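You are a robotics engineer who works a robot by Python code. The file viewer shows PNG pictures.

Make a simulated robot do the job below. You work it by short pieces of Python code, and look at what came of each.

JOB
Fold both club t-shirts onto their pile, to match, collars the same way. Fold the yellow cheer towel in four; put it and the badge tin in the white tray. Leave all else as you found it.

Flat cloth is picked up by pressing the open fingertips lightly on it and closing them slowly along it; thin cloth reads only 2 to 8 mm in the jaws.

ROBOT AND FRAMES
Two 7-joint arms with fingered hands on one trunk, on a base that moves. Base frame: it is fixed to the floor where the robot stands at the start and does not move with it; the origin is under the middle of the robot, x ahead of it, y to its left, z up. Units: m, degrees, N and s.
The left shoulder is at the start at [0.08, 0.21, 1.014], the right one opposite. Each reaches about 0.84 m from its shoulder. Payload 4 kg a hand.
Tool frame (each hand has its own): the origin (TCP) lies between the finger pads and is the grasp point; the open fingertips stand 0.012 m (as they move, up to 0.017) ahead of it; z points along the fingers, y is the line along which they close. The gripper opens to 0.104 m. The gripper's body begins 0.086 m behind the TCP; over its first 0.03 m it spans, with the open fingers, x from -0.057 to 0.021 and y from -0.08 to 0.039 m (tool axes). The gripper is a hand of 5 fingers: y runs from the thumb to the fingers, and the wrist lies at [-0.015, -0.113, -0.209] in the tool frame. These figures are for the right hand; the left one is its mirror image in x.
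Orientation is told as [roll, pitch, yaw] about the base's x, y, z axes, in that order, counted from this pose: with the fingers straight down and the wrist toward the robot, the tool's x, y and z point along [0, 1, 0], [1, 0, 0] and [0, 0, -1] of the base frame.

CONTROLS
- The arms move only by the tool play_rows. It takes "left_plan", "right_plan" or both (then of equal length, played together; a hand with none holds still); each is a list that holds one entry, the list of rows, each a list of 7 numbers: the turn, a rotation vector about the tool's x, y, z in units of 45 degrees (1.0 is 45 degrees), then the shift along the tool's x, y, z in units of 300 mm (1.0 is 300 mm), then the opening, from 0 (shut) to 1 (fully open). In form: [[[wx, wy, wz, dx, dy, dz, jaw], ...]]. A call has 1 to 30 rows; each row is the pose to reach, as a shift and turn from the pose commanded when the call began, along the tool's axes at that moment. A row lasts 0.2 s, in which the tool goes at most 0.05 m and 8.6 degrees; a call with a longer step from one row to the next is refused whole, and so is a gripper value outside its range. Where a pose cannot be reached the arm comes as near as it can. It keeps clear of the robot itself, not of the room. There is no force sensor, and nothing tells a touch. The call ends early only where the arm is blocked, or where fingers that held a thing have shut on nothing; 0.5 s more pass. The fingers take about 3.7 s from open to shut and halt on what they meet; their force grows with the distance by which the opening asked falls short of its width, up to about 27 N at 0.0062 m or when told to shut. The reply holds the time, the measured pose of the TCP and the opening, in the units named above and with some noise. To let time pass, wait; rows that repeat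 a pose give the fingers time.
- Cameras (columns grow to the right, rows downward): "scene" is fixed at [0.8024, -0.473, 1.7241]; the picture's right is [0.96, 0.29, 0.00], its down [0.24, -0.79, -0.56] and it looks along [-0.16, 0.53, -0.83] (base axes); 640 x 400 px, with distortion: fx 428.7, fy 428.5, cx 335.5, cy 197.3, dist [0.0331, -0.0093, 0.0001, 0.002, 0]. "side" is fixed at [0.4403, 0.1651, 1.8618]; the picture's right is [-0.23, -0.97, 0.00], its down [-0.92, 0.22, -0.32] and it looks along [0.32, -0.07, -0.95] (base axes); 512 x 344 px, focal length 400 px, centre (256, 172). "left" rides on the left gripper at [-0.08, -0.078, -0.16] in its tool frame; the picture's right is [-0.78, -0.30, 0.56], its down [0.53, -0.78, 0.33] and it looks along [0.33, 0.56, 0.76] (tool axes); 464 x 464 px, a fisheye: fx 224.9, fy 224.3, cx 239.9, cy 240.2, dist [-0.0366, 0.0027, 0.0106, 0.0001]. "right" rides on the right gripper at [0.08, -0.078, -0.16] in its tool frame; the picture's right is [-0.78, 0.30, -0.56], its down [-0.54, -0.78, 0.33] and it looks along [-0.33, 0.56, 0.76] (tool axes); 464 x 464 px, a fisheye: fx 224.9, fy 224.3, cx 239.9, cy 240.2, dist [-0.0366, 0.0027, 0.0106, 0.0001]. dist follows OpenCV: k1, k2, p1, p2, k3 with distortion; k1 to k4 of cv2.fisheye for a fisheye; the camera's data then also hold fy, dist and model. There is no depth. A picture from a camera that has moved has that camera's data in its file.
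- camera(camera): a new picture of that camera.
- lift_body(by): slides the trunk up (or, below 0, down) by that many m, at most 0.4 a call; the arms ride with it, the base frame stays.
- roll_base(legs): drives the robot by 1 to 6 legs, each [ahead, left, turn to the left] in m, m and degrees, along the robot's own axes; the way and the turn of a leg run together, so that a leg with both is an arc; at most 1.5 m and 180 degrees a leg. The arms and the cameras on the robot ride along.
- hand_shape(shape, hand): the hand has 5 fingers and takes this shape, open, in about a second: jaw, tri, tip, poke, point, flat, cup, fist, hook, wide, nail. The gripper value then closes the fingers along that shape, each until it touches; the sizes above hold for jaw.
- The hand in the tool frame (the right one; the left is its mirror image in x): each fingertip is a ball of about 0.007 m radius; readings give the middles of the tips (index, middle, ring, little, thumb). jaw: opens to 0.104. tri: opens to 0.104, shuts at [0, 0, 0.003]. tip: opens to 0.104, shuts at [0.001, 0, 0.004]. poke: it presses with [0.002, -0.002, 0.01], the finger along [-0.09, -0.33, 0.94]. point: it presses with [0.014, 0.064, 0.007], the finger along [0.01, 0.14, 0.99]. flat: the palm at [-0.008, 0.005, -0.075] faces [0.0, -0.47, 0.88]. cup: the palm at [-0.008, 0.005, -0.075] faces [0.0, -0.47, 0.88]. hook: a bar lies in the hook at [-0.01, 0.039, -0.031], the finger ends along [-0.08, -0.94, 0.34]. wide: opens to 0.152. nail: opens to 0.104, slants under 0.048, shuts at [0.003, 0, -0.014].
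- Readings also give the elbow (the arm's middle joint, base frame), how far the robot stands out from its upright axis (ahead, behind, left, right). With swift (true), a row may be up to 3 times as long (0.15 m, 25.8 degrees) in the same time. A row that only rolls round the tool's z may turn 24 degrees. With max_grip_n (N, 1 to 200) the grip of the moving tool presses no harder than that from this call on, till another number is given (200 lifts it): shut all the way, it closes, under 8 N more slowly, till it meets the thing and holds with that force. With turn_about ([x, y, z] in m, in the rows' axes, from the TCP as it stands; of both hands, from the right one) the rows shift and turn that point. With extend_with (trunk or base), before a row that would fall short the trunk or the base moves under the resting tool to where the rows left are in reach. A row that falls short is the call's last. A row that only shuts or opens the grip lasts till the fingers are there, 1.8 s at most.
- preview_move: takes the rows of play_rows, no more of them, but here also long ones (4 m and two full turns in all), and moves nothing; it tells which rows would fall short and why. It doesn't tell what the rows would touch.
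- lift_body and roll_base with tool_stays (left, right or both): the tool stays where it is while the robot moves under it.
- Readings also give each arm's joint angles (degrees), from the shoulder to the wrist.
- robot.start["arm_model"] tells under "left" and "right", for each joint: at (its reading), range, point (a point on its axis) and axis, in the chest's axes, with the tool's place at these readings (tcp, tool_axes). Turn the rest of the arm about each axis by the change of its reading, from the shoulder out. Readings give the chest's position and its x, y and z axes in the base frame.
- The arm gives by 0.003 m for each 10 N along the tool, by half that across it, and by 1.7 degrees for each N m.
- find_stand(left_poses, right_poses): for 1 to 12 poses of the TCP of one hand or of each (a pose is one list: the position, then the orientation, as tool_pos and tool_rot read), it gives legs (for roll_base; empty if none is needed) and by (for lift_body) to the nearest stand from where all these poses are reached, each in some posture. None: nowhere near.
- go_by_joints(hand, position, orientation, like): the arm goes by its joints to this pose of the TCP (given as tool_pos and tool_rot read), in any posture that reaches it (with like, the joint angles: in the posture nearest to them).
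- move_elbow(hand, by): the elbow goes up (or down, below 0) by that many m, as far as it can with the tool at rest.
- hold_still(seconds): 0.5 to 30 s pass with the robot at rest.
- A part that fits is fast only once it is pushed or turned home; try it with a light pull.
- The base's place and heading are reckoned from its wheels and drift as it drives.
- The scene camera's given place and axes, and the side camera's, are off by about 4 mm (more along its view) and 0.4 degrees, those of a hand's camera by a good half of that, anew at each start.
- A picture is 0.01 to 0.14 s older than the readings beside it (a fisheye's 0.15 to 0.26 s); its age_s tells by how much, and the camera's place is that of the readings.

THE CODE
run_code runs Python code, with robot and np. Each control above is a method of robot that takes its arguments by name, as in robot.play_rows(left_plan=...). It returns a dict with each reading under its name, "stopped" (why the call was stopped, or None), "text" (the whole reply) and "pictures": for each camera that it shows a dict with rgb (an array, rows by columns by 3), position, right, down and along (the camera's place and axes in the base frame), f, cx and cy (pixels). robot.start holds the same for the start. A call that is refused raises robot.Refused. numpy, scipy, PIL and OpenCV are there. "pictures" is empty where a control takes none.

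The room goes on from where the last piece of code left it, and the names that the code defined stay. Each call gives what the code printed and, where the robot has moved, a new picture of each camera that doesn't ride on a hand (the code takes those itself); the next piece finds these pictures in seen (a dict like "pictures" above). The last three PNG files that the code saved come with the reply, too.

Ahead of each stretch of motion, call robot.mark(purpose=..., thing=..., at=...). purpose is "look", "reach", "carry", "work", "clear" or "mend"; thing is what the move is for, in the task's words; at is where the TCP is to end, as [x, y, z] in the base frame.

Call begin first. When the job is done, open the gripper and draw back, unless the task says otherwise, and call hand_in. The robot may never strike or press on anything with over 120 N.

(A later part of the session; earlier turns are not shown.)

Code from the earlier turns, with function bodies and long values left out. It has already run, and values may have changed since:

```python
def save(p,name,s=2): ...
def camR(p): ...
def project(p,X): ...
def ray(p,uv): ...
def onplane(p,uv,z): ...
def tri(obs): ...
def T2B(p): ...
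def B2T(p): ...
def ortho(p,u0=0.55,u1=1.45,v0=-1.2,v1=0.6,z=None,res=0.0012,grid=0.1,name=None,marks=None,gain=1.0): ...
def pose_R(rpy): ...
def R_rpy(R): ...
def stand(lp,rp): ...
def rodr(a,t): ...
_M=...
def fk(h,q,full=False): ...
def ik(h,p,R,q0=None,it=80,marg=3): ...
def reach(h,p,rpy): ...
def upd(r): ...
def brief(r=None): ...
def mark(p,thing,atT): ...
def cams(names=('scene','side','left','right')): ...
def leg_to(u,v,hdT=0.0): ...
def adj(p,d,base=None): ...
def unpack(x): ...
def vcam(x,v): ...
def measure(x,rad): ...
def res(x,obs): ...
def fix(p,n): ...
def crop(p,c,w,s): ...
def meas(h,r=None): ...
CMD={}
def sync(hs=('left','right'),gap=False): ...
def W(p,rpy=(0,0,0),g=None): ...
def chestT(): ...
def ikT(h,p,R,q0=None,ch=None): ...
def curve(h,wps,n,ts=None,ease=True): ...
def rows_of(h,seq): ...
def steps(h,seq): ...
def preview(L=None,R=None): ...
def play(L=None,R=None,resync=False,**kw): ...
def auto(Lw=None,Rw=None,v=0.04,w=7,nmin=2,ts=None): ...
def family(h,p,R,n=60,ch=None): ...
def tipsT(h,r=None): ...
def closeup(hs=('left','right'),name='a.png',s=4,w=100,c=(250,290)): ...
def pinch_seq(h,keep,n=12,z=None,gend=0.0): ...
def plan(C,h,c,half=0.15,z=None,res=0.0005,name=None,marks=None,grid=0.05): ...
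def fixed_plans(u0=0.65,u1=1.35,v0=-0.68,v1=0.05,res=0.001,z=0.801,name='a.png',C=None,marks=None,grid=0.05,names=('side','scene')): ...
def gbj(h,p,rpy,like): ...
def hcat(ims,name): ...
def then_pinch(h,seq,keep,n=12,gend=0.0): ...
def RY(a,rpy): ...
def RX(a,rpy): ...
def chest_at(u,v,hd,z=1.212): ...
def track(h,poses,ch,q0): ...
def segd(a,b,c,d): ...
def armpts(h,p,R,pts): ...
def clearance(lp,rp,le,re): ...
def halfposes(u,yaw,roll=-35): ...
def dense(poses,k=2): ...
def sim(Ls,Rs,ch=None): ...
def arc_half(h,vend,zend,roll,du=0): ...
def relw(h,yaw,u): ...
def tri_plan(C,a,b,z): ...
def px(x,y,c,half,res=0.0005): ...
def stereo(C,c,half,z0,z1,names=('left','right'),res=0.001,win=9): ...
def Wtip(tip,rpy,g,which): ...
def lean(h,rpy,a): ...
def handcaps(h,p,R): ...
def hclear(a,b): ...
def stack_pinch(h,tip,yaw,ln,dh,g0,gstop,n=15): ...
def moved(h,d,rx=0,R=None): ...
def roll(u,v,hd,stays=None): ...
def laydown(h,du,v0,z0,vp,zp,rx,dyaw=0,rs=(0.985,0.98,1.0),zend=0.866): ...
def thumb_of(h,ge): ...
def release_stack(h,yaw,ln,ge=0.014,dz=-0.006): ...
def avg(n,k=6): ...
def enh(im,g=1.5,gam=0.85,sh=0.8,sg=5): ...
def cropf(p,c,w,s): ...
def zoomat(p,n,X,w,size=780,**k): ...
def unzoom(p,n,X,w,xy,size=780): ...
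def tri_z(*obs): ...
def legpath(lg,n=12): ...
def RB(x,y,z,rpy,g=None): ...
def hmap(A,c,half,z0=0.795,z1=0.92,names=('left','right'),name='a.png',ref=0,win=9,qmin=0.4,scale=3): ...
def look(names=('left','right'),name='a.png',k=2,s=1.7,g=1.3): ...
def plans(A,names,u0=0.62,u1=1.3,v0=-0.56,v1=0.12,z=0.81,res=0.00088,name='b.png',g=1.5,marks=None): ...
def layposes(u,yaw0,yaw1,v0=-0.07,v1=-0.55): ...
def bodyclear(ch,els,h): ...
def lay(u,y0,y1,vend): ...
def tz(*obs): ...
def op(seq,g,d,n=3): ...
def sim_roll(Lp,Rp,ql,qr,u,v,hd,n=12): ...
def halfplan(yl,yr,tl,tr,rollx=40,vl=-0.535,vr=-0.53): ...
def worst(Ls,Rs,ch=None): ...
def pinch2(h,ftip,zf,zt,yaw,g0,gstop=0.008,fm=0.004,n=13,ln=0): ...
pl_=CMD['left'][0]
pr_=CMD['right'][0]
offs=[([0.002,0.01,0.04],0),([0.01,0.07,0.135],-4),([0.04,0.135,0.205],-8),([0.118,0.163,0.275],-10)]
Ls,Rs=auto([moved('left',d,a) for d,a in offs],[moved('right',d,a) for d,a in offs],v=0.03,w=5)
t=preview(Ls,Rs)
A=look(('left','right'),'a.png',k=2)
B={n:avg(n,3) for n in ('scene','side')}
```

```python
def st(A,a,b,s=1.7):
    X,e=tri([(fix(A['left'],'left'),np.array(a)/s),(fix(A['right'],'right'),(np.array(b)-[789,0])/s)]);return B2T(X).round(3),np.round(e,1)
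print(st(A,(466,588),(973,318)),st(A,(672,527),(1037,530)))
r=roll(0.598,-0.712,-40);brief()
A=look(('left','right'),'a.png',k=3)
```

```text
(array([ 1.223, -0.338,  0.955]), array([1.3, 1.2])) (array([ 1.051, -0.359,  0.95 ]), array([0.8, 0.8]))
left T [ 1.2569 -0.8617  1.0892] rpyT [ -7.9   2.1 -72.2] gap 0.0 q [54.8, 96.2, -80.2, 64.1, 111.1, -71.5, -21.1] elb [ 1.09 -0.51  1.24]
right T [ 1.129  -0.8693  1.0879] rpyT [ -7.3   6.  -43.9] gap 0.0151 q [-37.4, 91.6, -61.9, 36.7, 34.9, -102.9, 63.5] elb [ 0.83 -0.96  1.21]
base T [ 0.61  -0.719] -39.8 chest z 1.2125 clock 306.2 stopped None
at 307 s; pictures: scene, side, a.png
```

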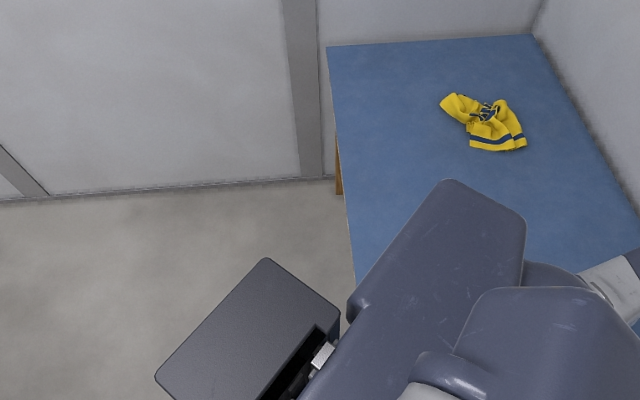

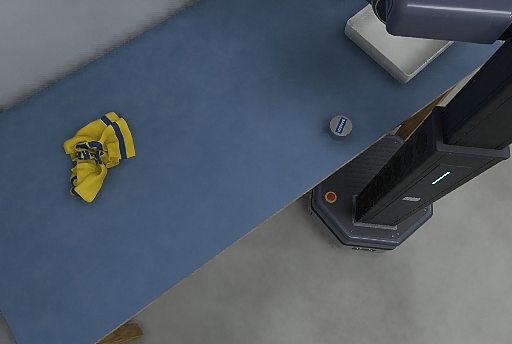

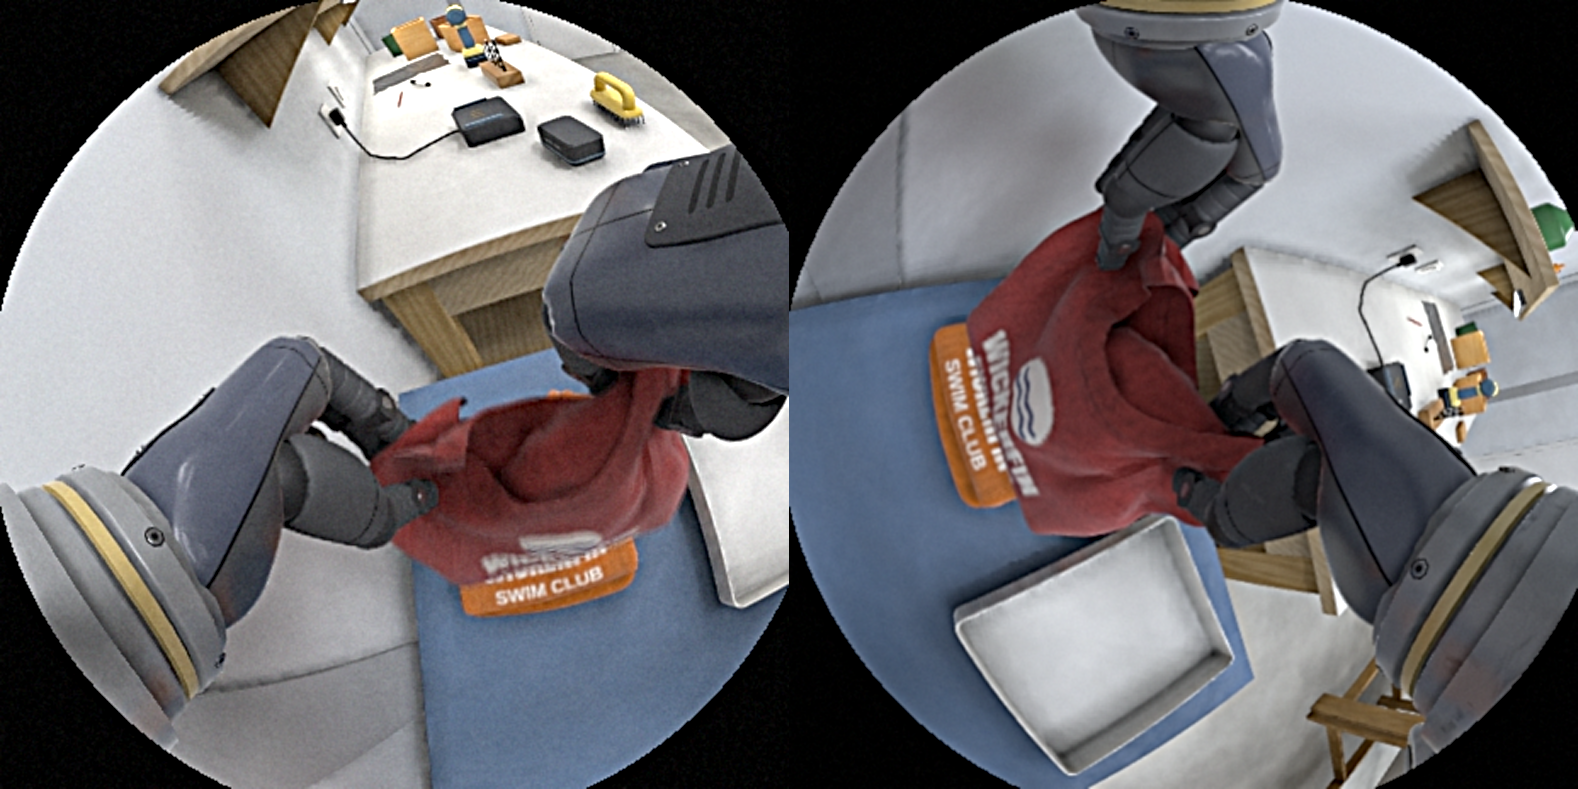

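```python
import time
A={n:avg(n,6) for n in ('left','right')}
X=[1.2,-0.81,0.89]
hcat([zoomat(A['left'],'left',X,85,size=780,g=1.6),zoomat(A['right'],'right',X,85,size=780,g=1.6)],'a.png')
plans(A,('left','right'),1.02,1.38,-1.0,-0.68,z=0.865,res=0.0005,name='b.png')
```

```text
at 307 s; pictures: a.png, b.png
```

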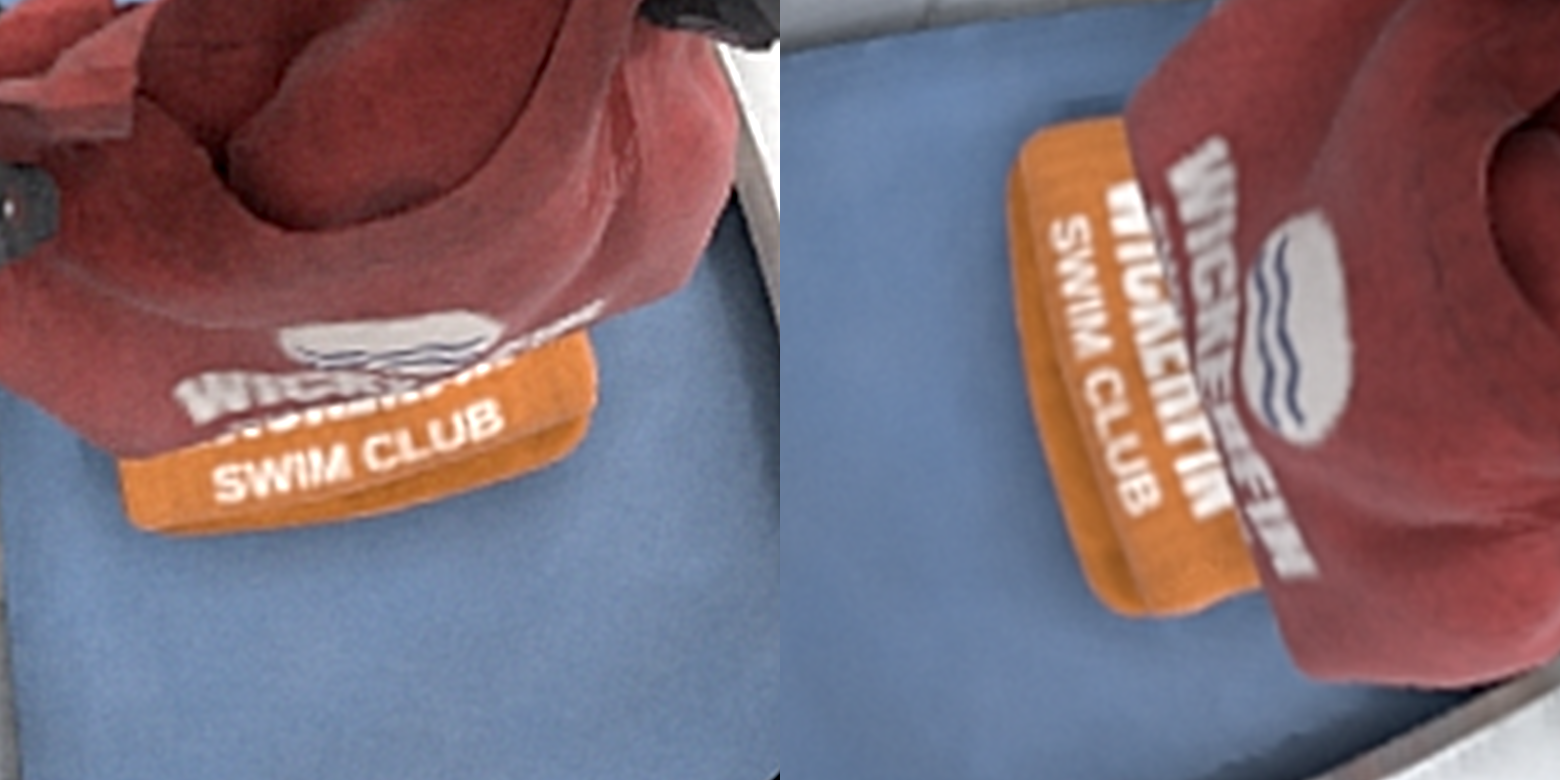

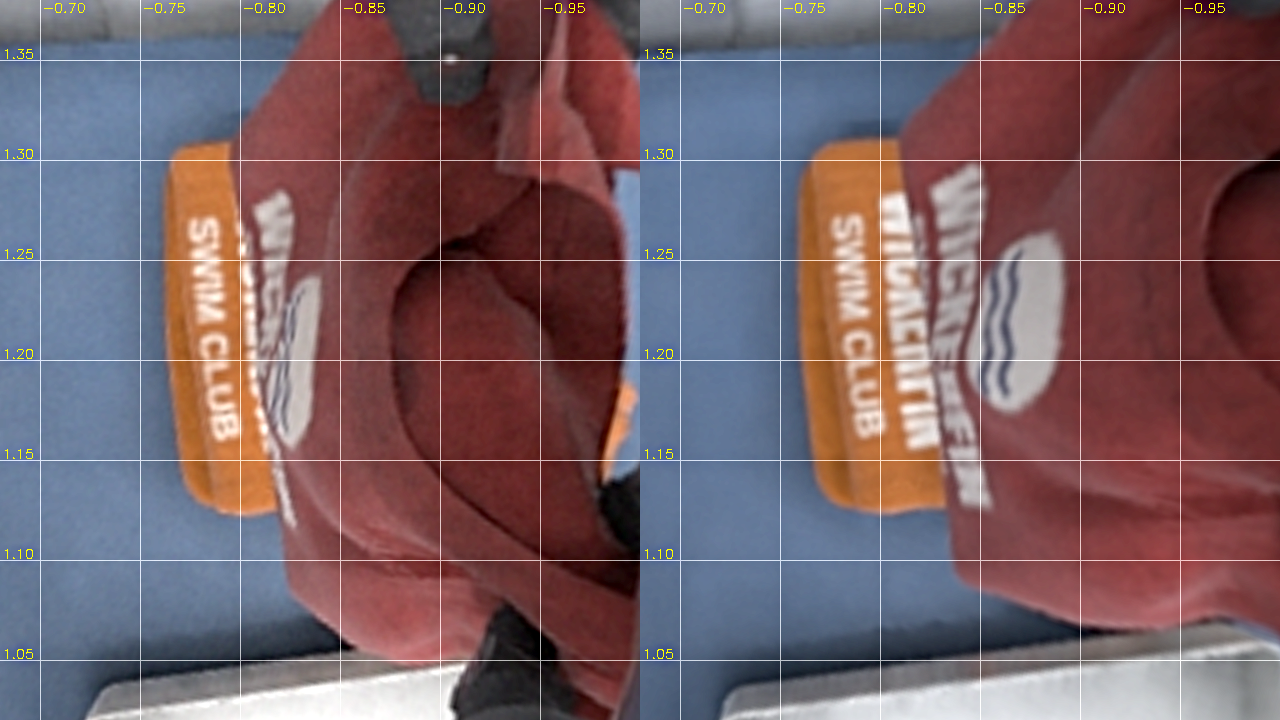

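```python
for nm,a,b in [('S',(228,487),(288,232)),('B',(490,420),(358,500)),('or far',(135,525),(248,135)),('or near',(592,405),(365,612)),('red far',(135,457),(345,112)),('red near',(690,283),(522,672)),('W',(180,385),(395,165))]:
    print(nm,tri_z((A['left'],'left',X,85,a),(A['right'],'right',X,85,b)))
print(CMD['left'][0],CMD['right'][0])
```

```text
S (array([ 1.262, -0.782,  0.883]), array([0.1, 0.1]))
B (array([ 1.166, -0.792,  0.88 ]), array([0.2, 0.3]))
or far (array([ 1.298, -0.769,  0.886]), array([0.5, 0.5]))
or near (array([ 1.125, -0.788,  0.852]), array([0.8, 0.8]))
red far (array([ 1.278, -0.798,  0.946]), array([0.7, 0.7]))
red near (array([ 1.103, -0.822,  0.945]), array([1.6, 1.6]))
W (array([ 1.273, -0.821,  0.906]), array([0.9, 0.9]))
[ 1.25694398 -0.86170642  1.0892    ] [ 1.12903781 -0.86933931  1.0879    ]
at 307 s; pictures: none, as the robot has not moved
```

```python
kw=dict(du=0.022,v0=-0.838,z0=1.047,vp=-0.789,zp=0.893,rx=14,dyaw=-1.0,zend=0.897)
Lw,Rw=laydown('left',**kw),laydown('right',**kw)
for a,b in zip(Lw,Rw):print(a[0].round(3),b[0].round(3))
Ls,Rs=auto(Lw,Rw,v=0.022,w=4)
print(len(Ls),min(w[1] for w in worst(Ls,Rs)),min(hclear(a,b) for a,b in zip(Ls,Rs)));sim(Ls,Rs);t=preview(Ls,Rs);print(t[:200])
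if t.startswith('every'):
    mark('carry','red club t-shirt',Ls[-1][0])
    r=play(Ls,Rs);brief()
    A=look(('left','right'),'a.png',k=3)
    plans(A,('left','right'),1.05,1.38,-1.08,-0.70,z=0.895,res=0.0005,name='b.png')
```

```text
[ 1.279 -0.834  1.065] [ 1.151 -0.842  1.065]
[ 1.279 -0.836  1.047] [ 1.151 -0.844  1.047]
[ 1.279 -0.893  1.01 ] [ 1.151 -0.9    1.01 ]
[ 1.279 -0.931  0.954] [ 1.151 -0.939  0.954]
[ 1.279 -0.947  0.897] [ 1.151 -0.954  0.897]
16 0.012 0.010665913116638333
left err 0.0003 margin 28 lowest elbow [ 1.1  -0.66  1.17] end q [ 26.  82. -93.  32. 101. -64. -28.] elb [ 1.1  -0.66  1.17]
right err 0.0003 margin 14 lowest elbow [ 0.81 -1.02  1.11] end q [-24.  72. -59.  34.  38. -77.  59.] elb [ 0.81 -1.02  1.11]
clear 0.012
every row is in reach
left fingertips at the last pose, as now bent (base frame): [[1.543, -0.395, 0.889], [1.556, -0.383, 0.889], [1.565, -0.366, 0.894], [1.579, -0.359, 0.906], [1.536, -0.376, 0.897
left T [ 1.2791 -0.9467  0.8969] rpyT [ -3.7  15.5 -72.4] gap 0.0 q [26.3, 81.6, -91.2, 32.9, 99.6, -64.4, -28.1] elb [ 1.1  -0.66  1.17]
right T [ 1.151  -0.9539  0.8978] rpyT [  3.   15.7 -42.8] gap 0.0146 q [-24.4, 72.2, -58.4, 34.3, 37.5, -77.6, 59.2] elb [ 0.8  -1.02  1.11]
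base T [ 0.61  -0.719] -39.8 chest z 1.2124 clock 311.0 stopped None
at 311 s; pictures: scene, side, a.png, b.png
```

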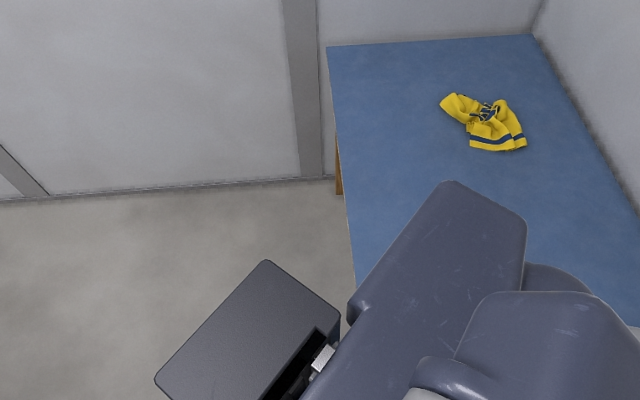

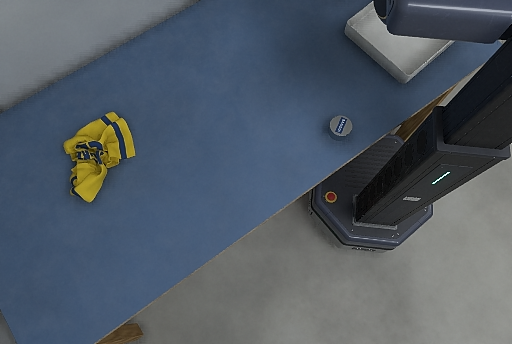

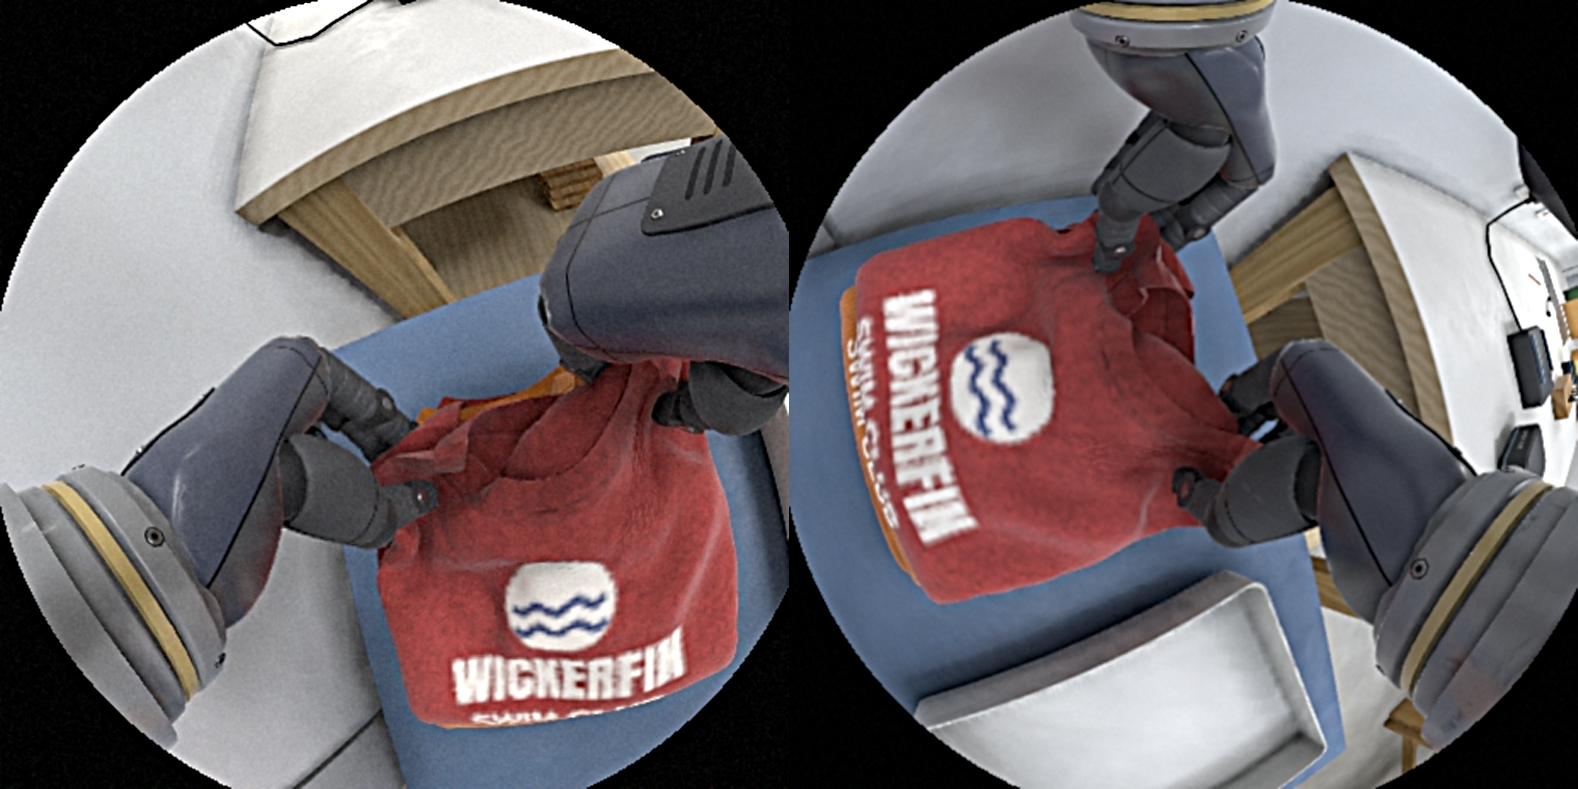

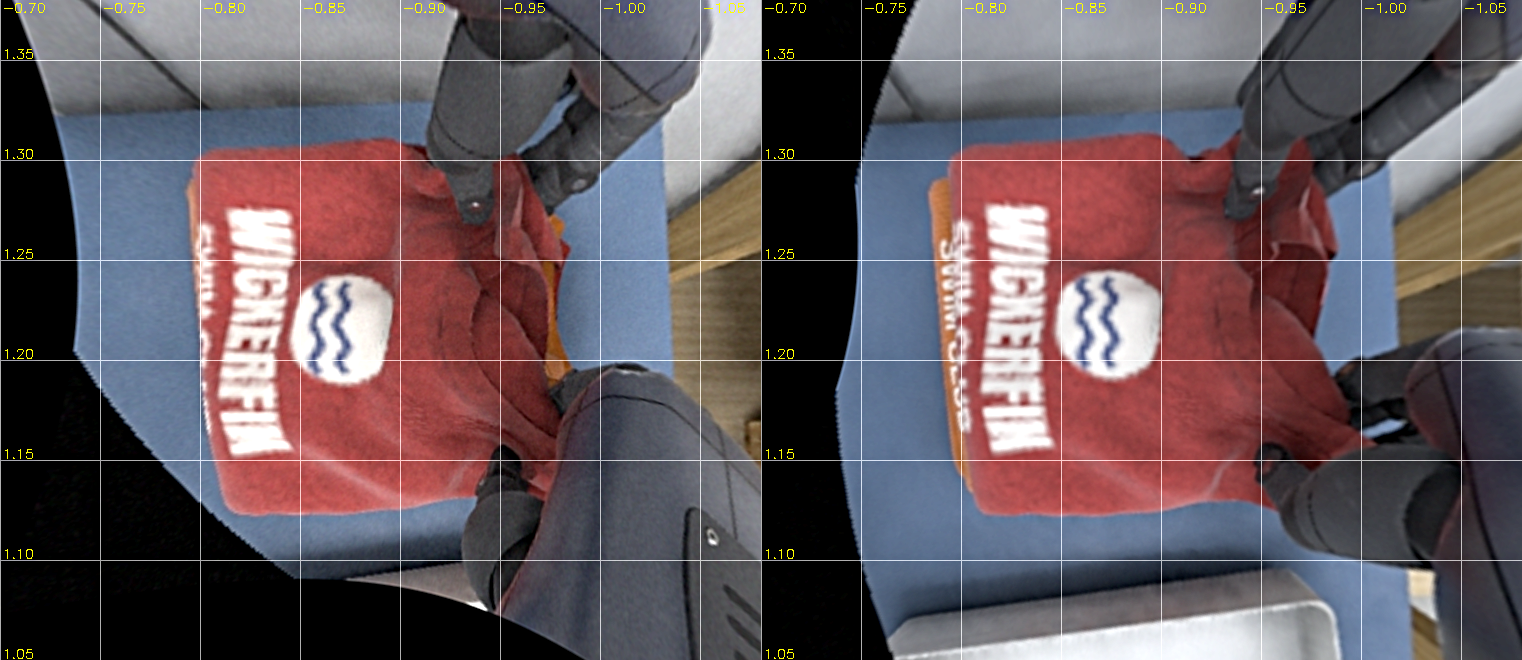

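```python
print('W',st(A,(456,660),(927,292)),'N',st(A,(683,630),(975,530)),'logo',st(A,(560,607),(1002,388)))
print('far corner',st(A,(418,718),(862,265)),'near corner',st(A,(730,665),(938,600)))
X=[1.215,-0.88,0.895]
hcat([zoomat(A['left'],'left',X,130,size=780,g=1.5),zoomat(A['right'],'right',X,130,size=780,g=1.5)],'a.png')
```

```text
W (array([ 1.278, -0.838,  0.885]), array([2.3, 2.3])) N (array([ 1.155, -0.845,  0.9  ]), array([0.2, 0.2])) logo (array([ 1.215, -0.874,  0.905]), array([0., 0.]))
far corner (array([ 1.305, -0.796,  0.891]), array([0.6, 0.6])) near corner (array([ 1.125, -0.812,  0.895]), array([0.3, 0.4]))
at 311 s; pictures: a.png
```

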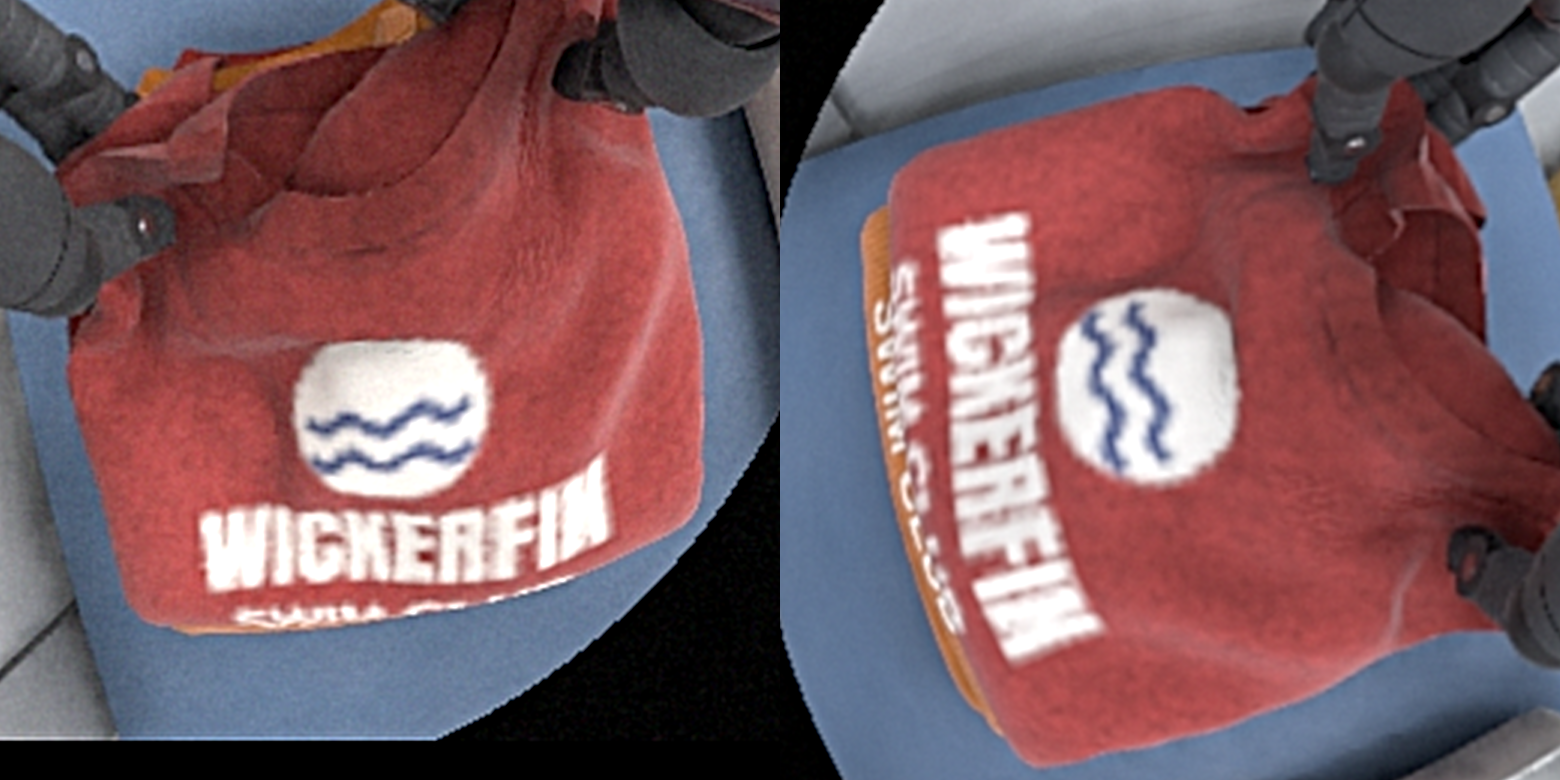

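```python
print(tipsT('left').round(3),tipsT('right').round(3))
L0,R0=[moved('left',[0,-0.008,-0.001])],[moved('right',[0,-0.006,-0.001])]
old=dict(CMD);CMD['left']=(L0[0][0],L0[0][1],0.0);CMD['right']=(R0[0][0],R0[0][1],0.0)
Lw=release_stack('left',-72,5,ge=0.006,dz=-0.004);Rw=release_stack('right',-43,0,ge=0.014,dz=-0.004)
CMD.update(old)
Ls,Rs=auto(L0+Lw,R0+Rw,v=0.014,w=4,ts=[0.12,0.25,0.48,0.7,1],nmin=13)
print(len(Ls),min(w[1] for w in worst(Ls,Rs)),[round(hclear(a,b),3) for a,b in zip(Ls,Rs)]);t=preview(Ls,Rs);print(t[:100])
for a,b in zip(Ls,Rs):
    f=lambda w,sx:np.r_[w[0]+w[1]@np.array([0,-(max(w[2],0.008)/2+0.008),0.003]),w[0]+w[1]@np.array([0,(max(w[2],0.008)/2+0.008),0.004])].round(3)
    print(f(a,-1),f(b,1),round(a[2],3))
```

```text
[[ 1.274 -0.956  0.889]
 [ 1.291 -0.95   0.889]
 [ 1.305 -0.938  0.895]
 [ 1.322 -0.939  0.905]
 [ 1.275 -0.938  0.896]] [[ 1.166 -0.962  0.889]
 [ 1.154 -0.972  0.89 ]
 [ 1.14  -0.982  0.893]
 [ 1.133 -0.996  0.903]
 [ 1.15  -0.95   0.899]]
18 0.013 [np.float64(0.012), np.float64(0.012), np.float64(0.013), np.float64(0.013), np.float64(0.013), np.float64(0.014), np.float64(0.016), np.float64(0.019), np.float64(0.02), np.float64(0.02), np.float64(0.019), np.float64(0.019), np.float64(0.019), np.float64(0.019), np.float64(0.019), np.float64(0.019), np.float64(0.019), np.float64(0.019)]
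every row is in reach
left fingertips at the last pose, as now bent (base frame): [[1.57, -0.43, 0.9
[ 1.275 -0.938  0.897  1.282 -0.96   0.89 ] [ 1.142 -0.948  0.897  1.159 -0.964  0.89 ] 0.0
[ 1.275 -0.941  0.897  1.282 -0.963  0.89 ] [ 1.142 -0.95   0.897  1.159 -0.966  0.89 ] 0.0
[ 1.275 -0.943  0.896  1.282 -0.965  0.889] [ 1.142 -0.952  0.896  1.159 -0.967  0.889] 0.0
[ 1.275 -0.943  0.895  1.282 -0.965  0.887] [ 1.142 -0.952  0.895  1.159 -0.967  0.887] 0.005
[ 1.275 -0.942  0.893  1.282 -0.966  0.885] [ 1.141 -0.951  0.893  1.16  -0.968  0.885] 0.01
[ 1.274 -0.94   0.893  1.284 -0.97   0.885] [ 1.14  -0.95   0.893  1.163 -0.971  0.885] 0.016
[ 1.275 -0.942  0.893  1.286 -0.978  0.885] [ 1.14  -0.95   0.893  1.168 -0.976  0.886] 0.023
[ 1.276 -0.945  0.892  1.29  -0.988  0.887] [ 1.141 -0.951  0.893  1.175 -0.982  0.888] 0.03
[ 1.276 -0.947  0.892  1.293 -0.998  0.889] [ 1.142 -0.952  0.893  1.181 -0.988  0.89 ] 0.037
[ 1.277 -0.95   0.892  1.295 -1.006  0.893] [ 1.144 -0.954  0.894  1.188 -0.994  0.894] 0.043
[ 1.278 -0.951  0.894  1.298 -1.014  0.898] [ 1.146 -0.955  0.895  1.194 -1.     0.899] 0.05
[ 1.278 -0.952  0.896  1.3   -1.019  0.904] [ 1.146 -0.955  0.897  1.197 -1.003  0.906] 0.055
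[ 1.278 -0.953  0.901  1.3   -1.02   0.91 ] [ 1.147 -0.956  0.903  1.198 -1.004  0.911] 0.055
[ 1.279 -0.954  0.909  1.3   -1.021  0.918] [ 1.148 -0.957  0.91   1.199 -1.005  0.919] 0.055
[ 1.279 -0.955  0.918  1.301 -1.022  0.927] [ 1.148 -0.958  0.919  1.2   -1.006  0.928] 0.055
[ 1.279 -0.955  0.927  1.301 -1.022  0.936] [ 1.149 -0.958  0.928  1.2   -1.006  0.937] 0.055
[ 1.279 -0.955  0.935  1.301 -1.022  0.944] [ 1.149 -0.958  0.936  1.2   -1.006  0.945] 0.055
[ 1.279 -0.955  0.941  1.301 -1.022  0.95 ] [ 1.149 -0.958  0.942  1.2   -1.006  0.951] 0.055
at 311 s; pictures: scene, side
```

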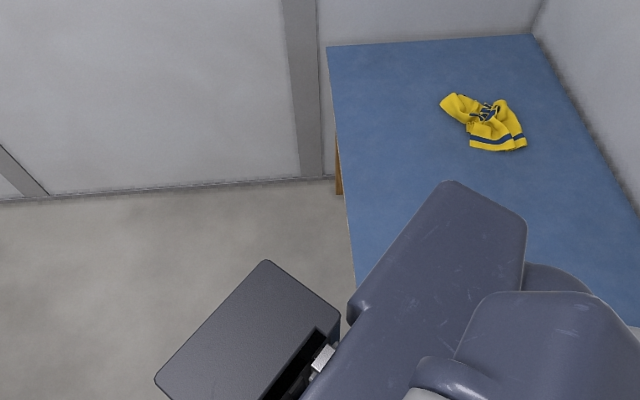

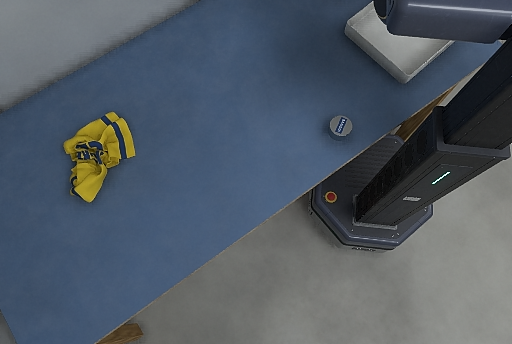

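```python
mark('clear','red club t-shirt',Ls[-1][0])
r=play(Ls,Rs,resync=True);brief()
A=look(('left','right'),'a.png',k=3)
plans(A,('left','right'),1.05,1.38,-1.08,-0.70,z=0.895,res=0.0005,name='b.png')
```

```text
left T [ 1.2904 -0.9874  0.9498] rpyT [ -5.1  -7.9 -72.1] gap 0.0535 q [37.1, 79.1, -84.1, 47.8, 104.0, -48.2, -31.3] elb [ 1.1  -0.6   1.15]
right T [ 1.174  -0.981   0.9508] rpyT [  0.1  -7.9 -43. ] gap 0.054 q [-20.2, 72.2, -68.3, 49.8, 20.1, -78.1, 71.9] elb [ 0.8  -1.04  1.11]
base T [ 0.61  -0.719] -39.8 chest z 1.2124 clock 315.1 stopped None
at 315 s; pictures: scene, side, a.png, b.png
```

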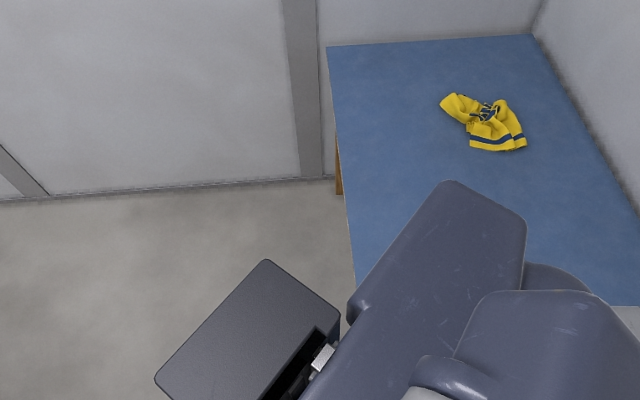

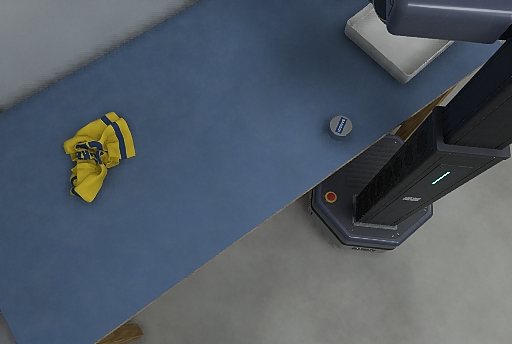

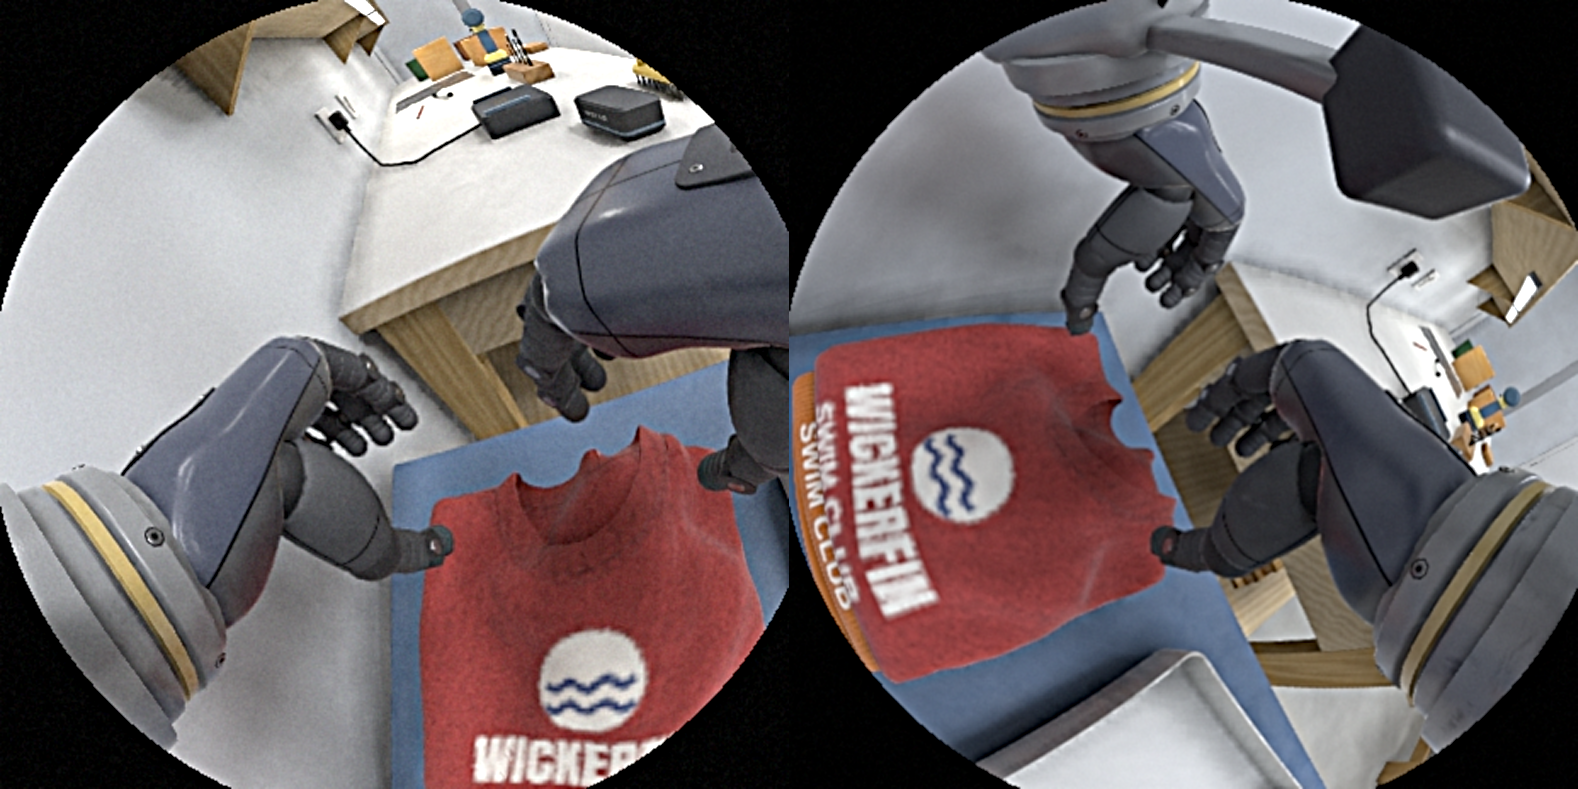

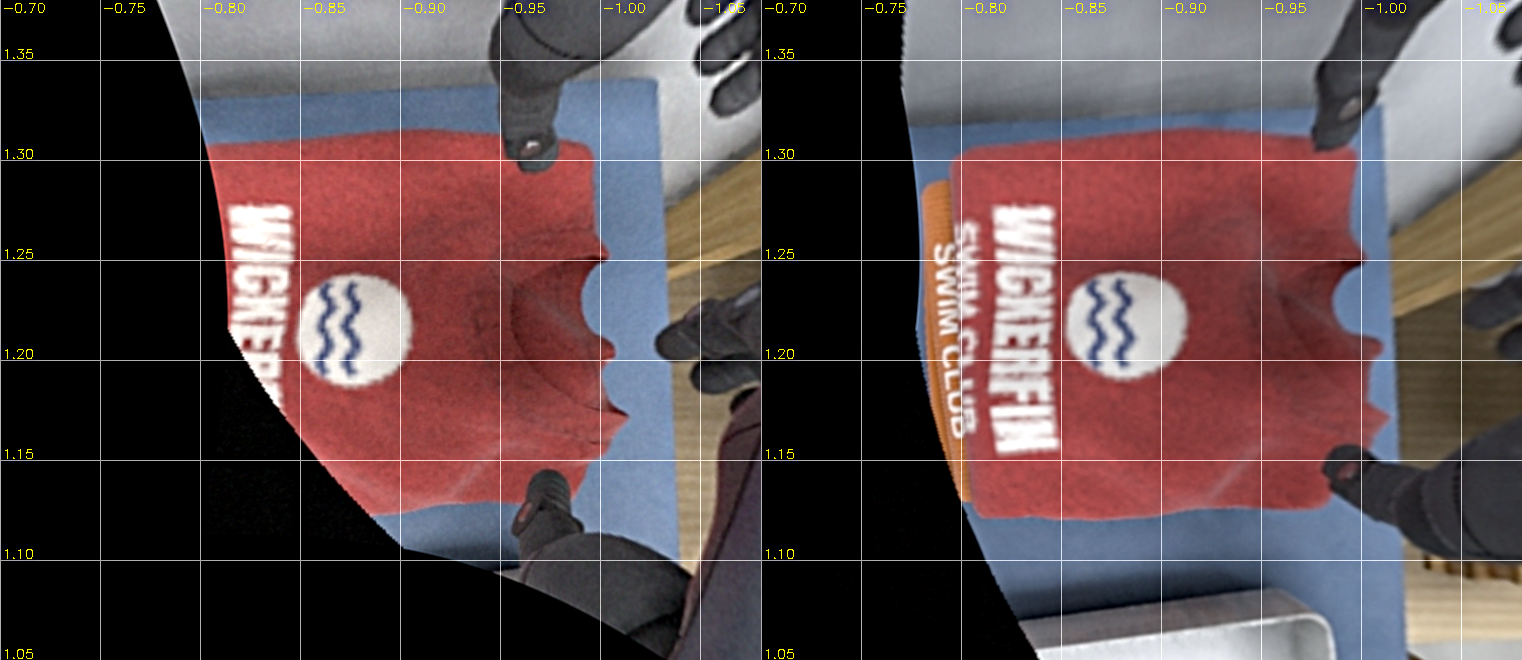

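```python
B={n:avg(n,16) for n in ('scene','side')}
X=[1.07,0.11,0.815]
hcat([zoomat(B['scene'],'scene',X,55,size=880,g=1.2),zoomat(B['side'],'side',X,55,size=880,g=1.2)],'a.png')
plans(B,('side','scene'),0.92,1.24,-0.05,0.27,z=0.81,res=0.0004,name='b.png',g=1.2)
```

```text
at 315 s; pictures: a.png, b.png
```

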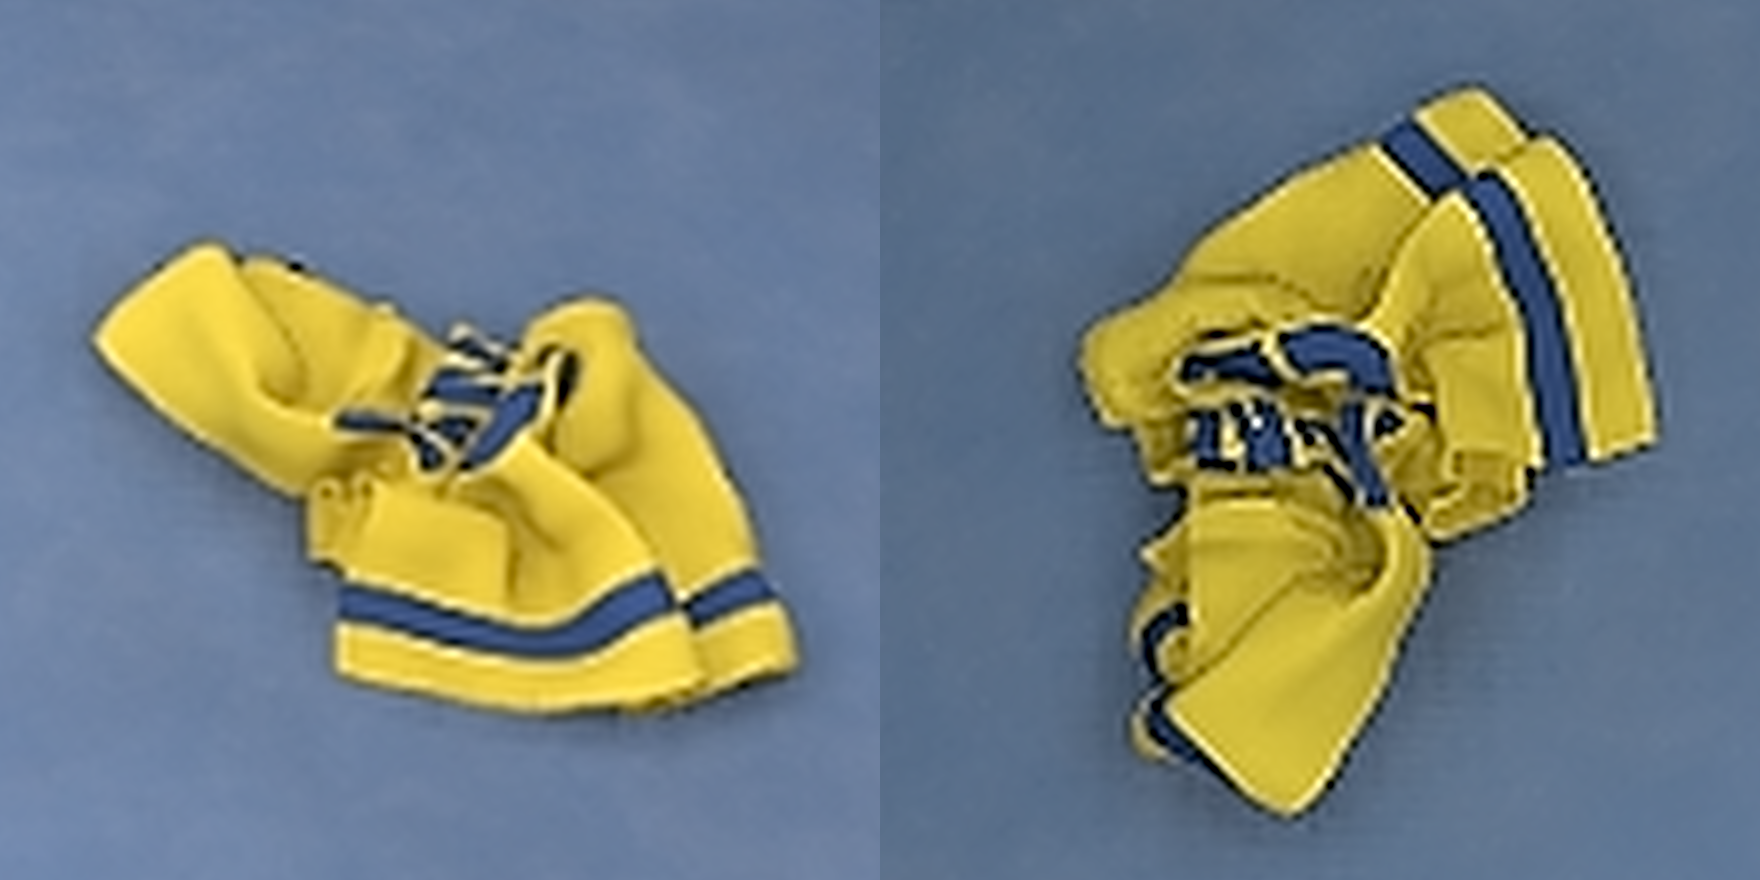

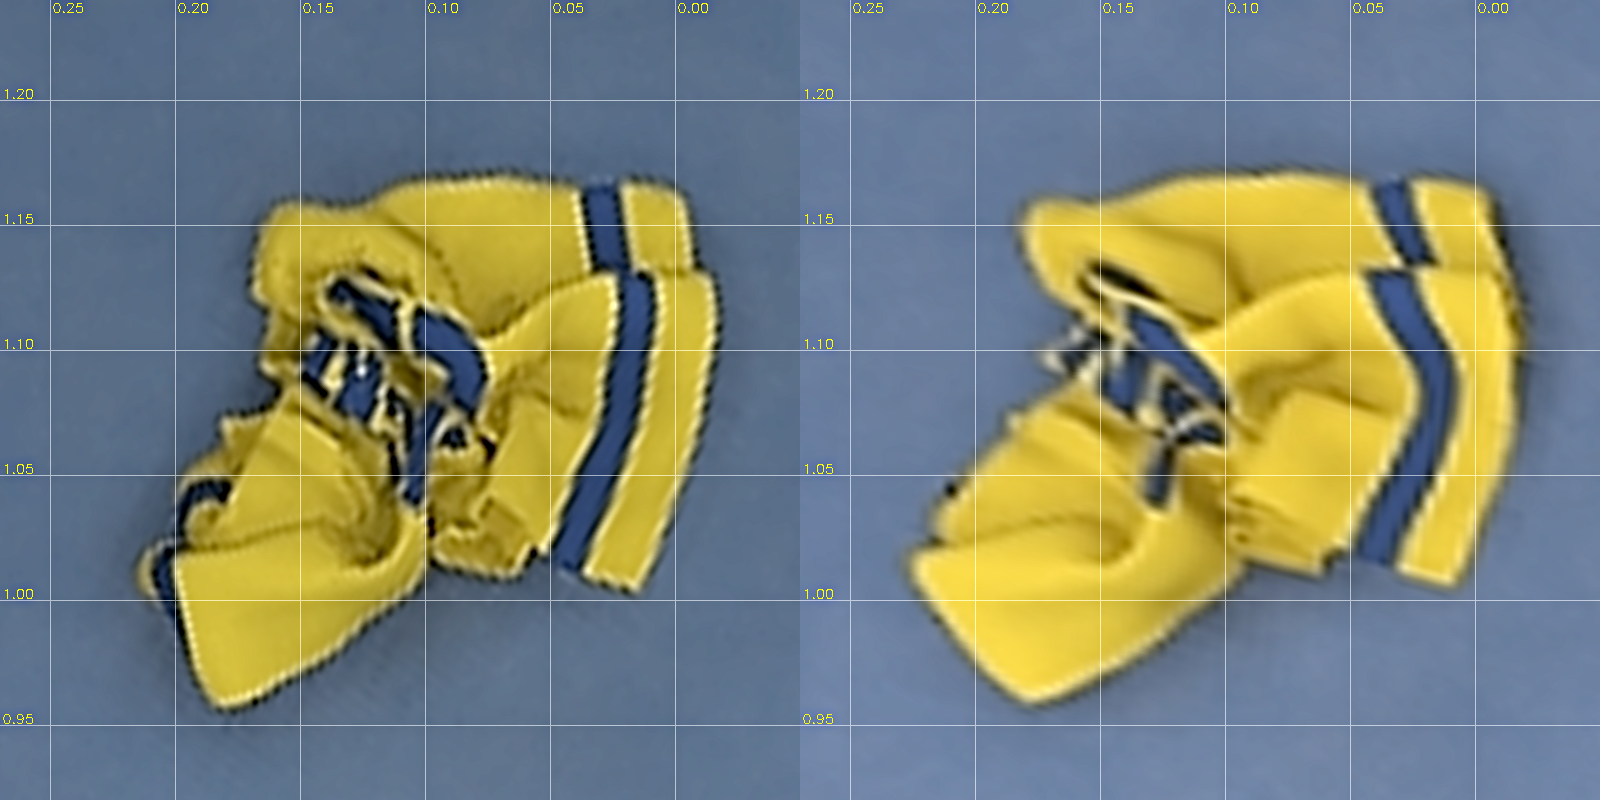

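```python
print('bench corner',st(A,(340,318),(1222,265)))
QL=[51.0,49.6,-93.2,123.8,25.0,-84.3,47.9];QR=[70.1,45.2,-92.7,92.5,73.8,-61.1,-48.9]
def testpose(wl,wr,stand,ql=QL,qr=QR,z=1.212):
    ch=chest_at(*stand,z);a=ikT('left',wl[0],wl[1],ql,ch);b=ikT('right',wr[0],wr[1],qr,ch)
    mm=lambda h,q:round(min((q-_M[h]['rng'][:,0]).min(),(_M[h]['rng'][:,1]-q).min()))
    return (round(a[1],4),round(b[1],4),mm('left',a[0]),mm('right',b[0]),round(float(clearance([wl[:2]],[wr[:2]],[(a[0],a[2])],[(b[0],b[2])])),3),round(float(hclear(wl,wr)),3),a[2][3].round(2),b[2][3].round(2),a[0].round(),b[0].round())
for stand in ((0.56,-0.08,15),(0.57,-0.12,25),(0.57,-0.17,35)):
    for yl,yr in ((45,90),(50,105)):
        print(stand,yl,yr,testpose(W([1.025,0.035,0.812],(0,-3,yl)),W([1.155,0.025,0.812],(0,-3,yr)),stand))
```

```text
bench corner (array([ 1.488, -1.306,  0.84 ]), array([0.4, 0.4]))
(0.56, -0.08, 15) 45 90 (np.float64(0.0001), np.float64(0.0003), 16, 42, 0.008, 0.006, array([0.76, 0.21, 0.98]), array([ 0.94, -0.29,  1.05]), array([ -1.,  41., -71.,  79.,  -1., -99.,  95.]), array([ 18.,  59., -70.,  44.,  92., -59., -66.]))
(0.56, -0.08, 15) 50 105 (np.float64(0.0003), np.float64(0.0), 13, 26, 0.019, 0.018, array([0.77, 0.2 , 0.98]), array([ 0.96, -0.26,  1.07]), array([  -4.,   41.,  -69.,   76.,   -1., -102.,   99.]), array([ 10.,  64., -68.,  28., 100., -69., -87.]))
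(0.57, -0.12, 25) 45 90 (np.float64(0.0001), np.float64(0.0002), 21, 53, 0.008, 0.006, array([0.74, 0.19, 0.99]), array([ 0.97, -0.32,  1.04]), array([ -5.,  43., -72.,  76.,   1., -94.,  91.]), array([ 32.,  56., -73.,  55.,  86., -57., -56.]))
(0.57, -0.12, 25) 50 105 (np.float64(0.0), np.float64(0.0001), 19, 41, 0.019, 0.018, array([0.74, 0.18, 0.99]), array([ 0.99, -0.3 ,  1.06]), array([ -8.,  44., -70.,  74.,   1., -96.,  95.]), array([ 26.,  60., -71.,  43.,  96., -66., -76.]))
(0.57, -0.17, 35) 45 90 (np.float64(0.0), np.float64(0.0), 29, 58, 0.008, 0.006, array([0.7 , 0.16, 1.  ]), array([ 0.99, -0.34,  1.03]), array([-10.,  47., -72.,  71.,   4., -86.,  86.]), array([ 41.,  54., -74.,  60.,  81., -55., -50.]))
(0.57, -0.17, 35) 50 105 (np.float64(0.0), np.float64(0.0003), 26, 47, 0.019, 0.018, array([0.71, 0.15, 1.  ]), array([ 1.01, -0.32,  1.05]), array([-13.,  48., -70.,  69.,   4., -89.,  90.]), array([ 36.,  58., -72.,  49.,  93., -64., -71.]))
at 315 s; pictures: none, as the robot has not moved
```

```python
ST1=(0.565,-0.19,28)
print(legpath(leg_to(*ST1)))
Lw=[W([1.24,-0.98,0.985],(0,-4,-66),0.045),RB(0.451,-0.03,0.98,(0,0,2),0.038)]
Rw=[W([1.12,-1.02,0.985],(0,-4,-30),0.045),RB(0.578,-0.135,0.98,(0,0,62),0.038)]
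Ls,Rs=auto(Lw,Rw,v=0.045,w=8,ts=[0.2,1])
print(len(Ls),[w[1] for w in worst(Ls,Rs)],min(hclear(a,b) for a,b in zip(Ls,Rs)));sim(Ls,Rs);print(preview(Ls,Rs)[:100])
```

```text
[[  0.63   -0.68  -34.      0.629]
 [  0.65   -0.63  -29.      0.633]
 [  0.66   -0.59  -23.      0.633]
 [  0.67   -0.54  -17.      0.629]
 [  0.67   -0.49  -12.      0.621]
 [  0.67   -0.45   -6.      0.609]
 [  0.66   -0.4     0.      0.592]
 [  0.65   -0.36    5.      0.591]
 [  0.64   -0.31   11.      0.586]
 [  0.62   -0.27   17.      0.578]
 [  0.59   -0.23   22.      0.566]
 [  0.56   -0.19   28.      0.55 ]]
11 [0.016, 0.01, 0.003, 0.0, 0.001, 0.005, 0.012, 0.022, 0.035, 0.048, 0.059] -0.0024955803049143757
left err 0.0003 margin 24 lowest elbow [ 1.1  -0.59  1.17] end q [   7.   98. -102.  101.   59.  -82.  101.] elb [ 1.07 -0.75  1.26]
right err 0.0001 margin 35 lowest elbow [ 0.62 -1.18  1.08] end q [ 36.  67. -61.  72.  80. -77. -35.] elb [ 0.59 -1.2   1.09]
clear 0.000
every row is in reach
left fingertips at the last pose, as now bent (base frame): [[1.291, -0.609, 0
at 315 s; pictures: scene, side
```

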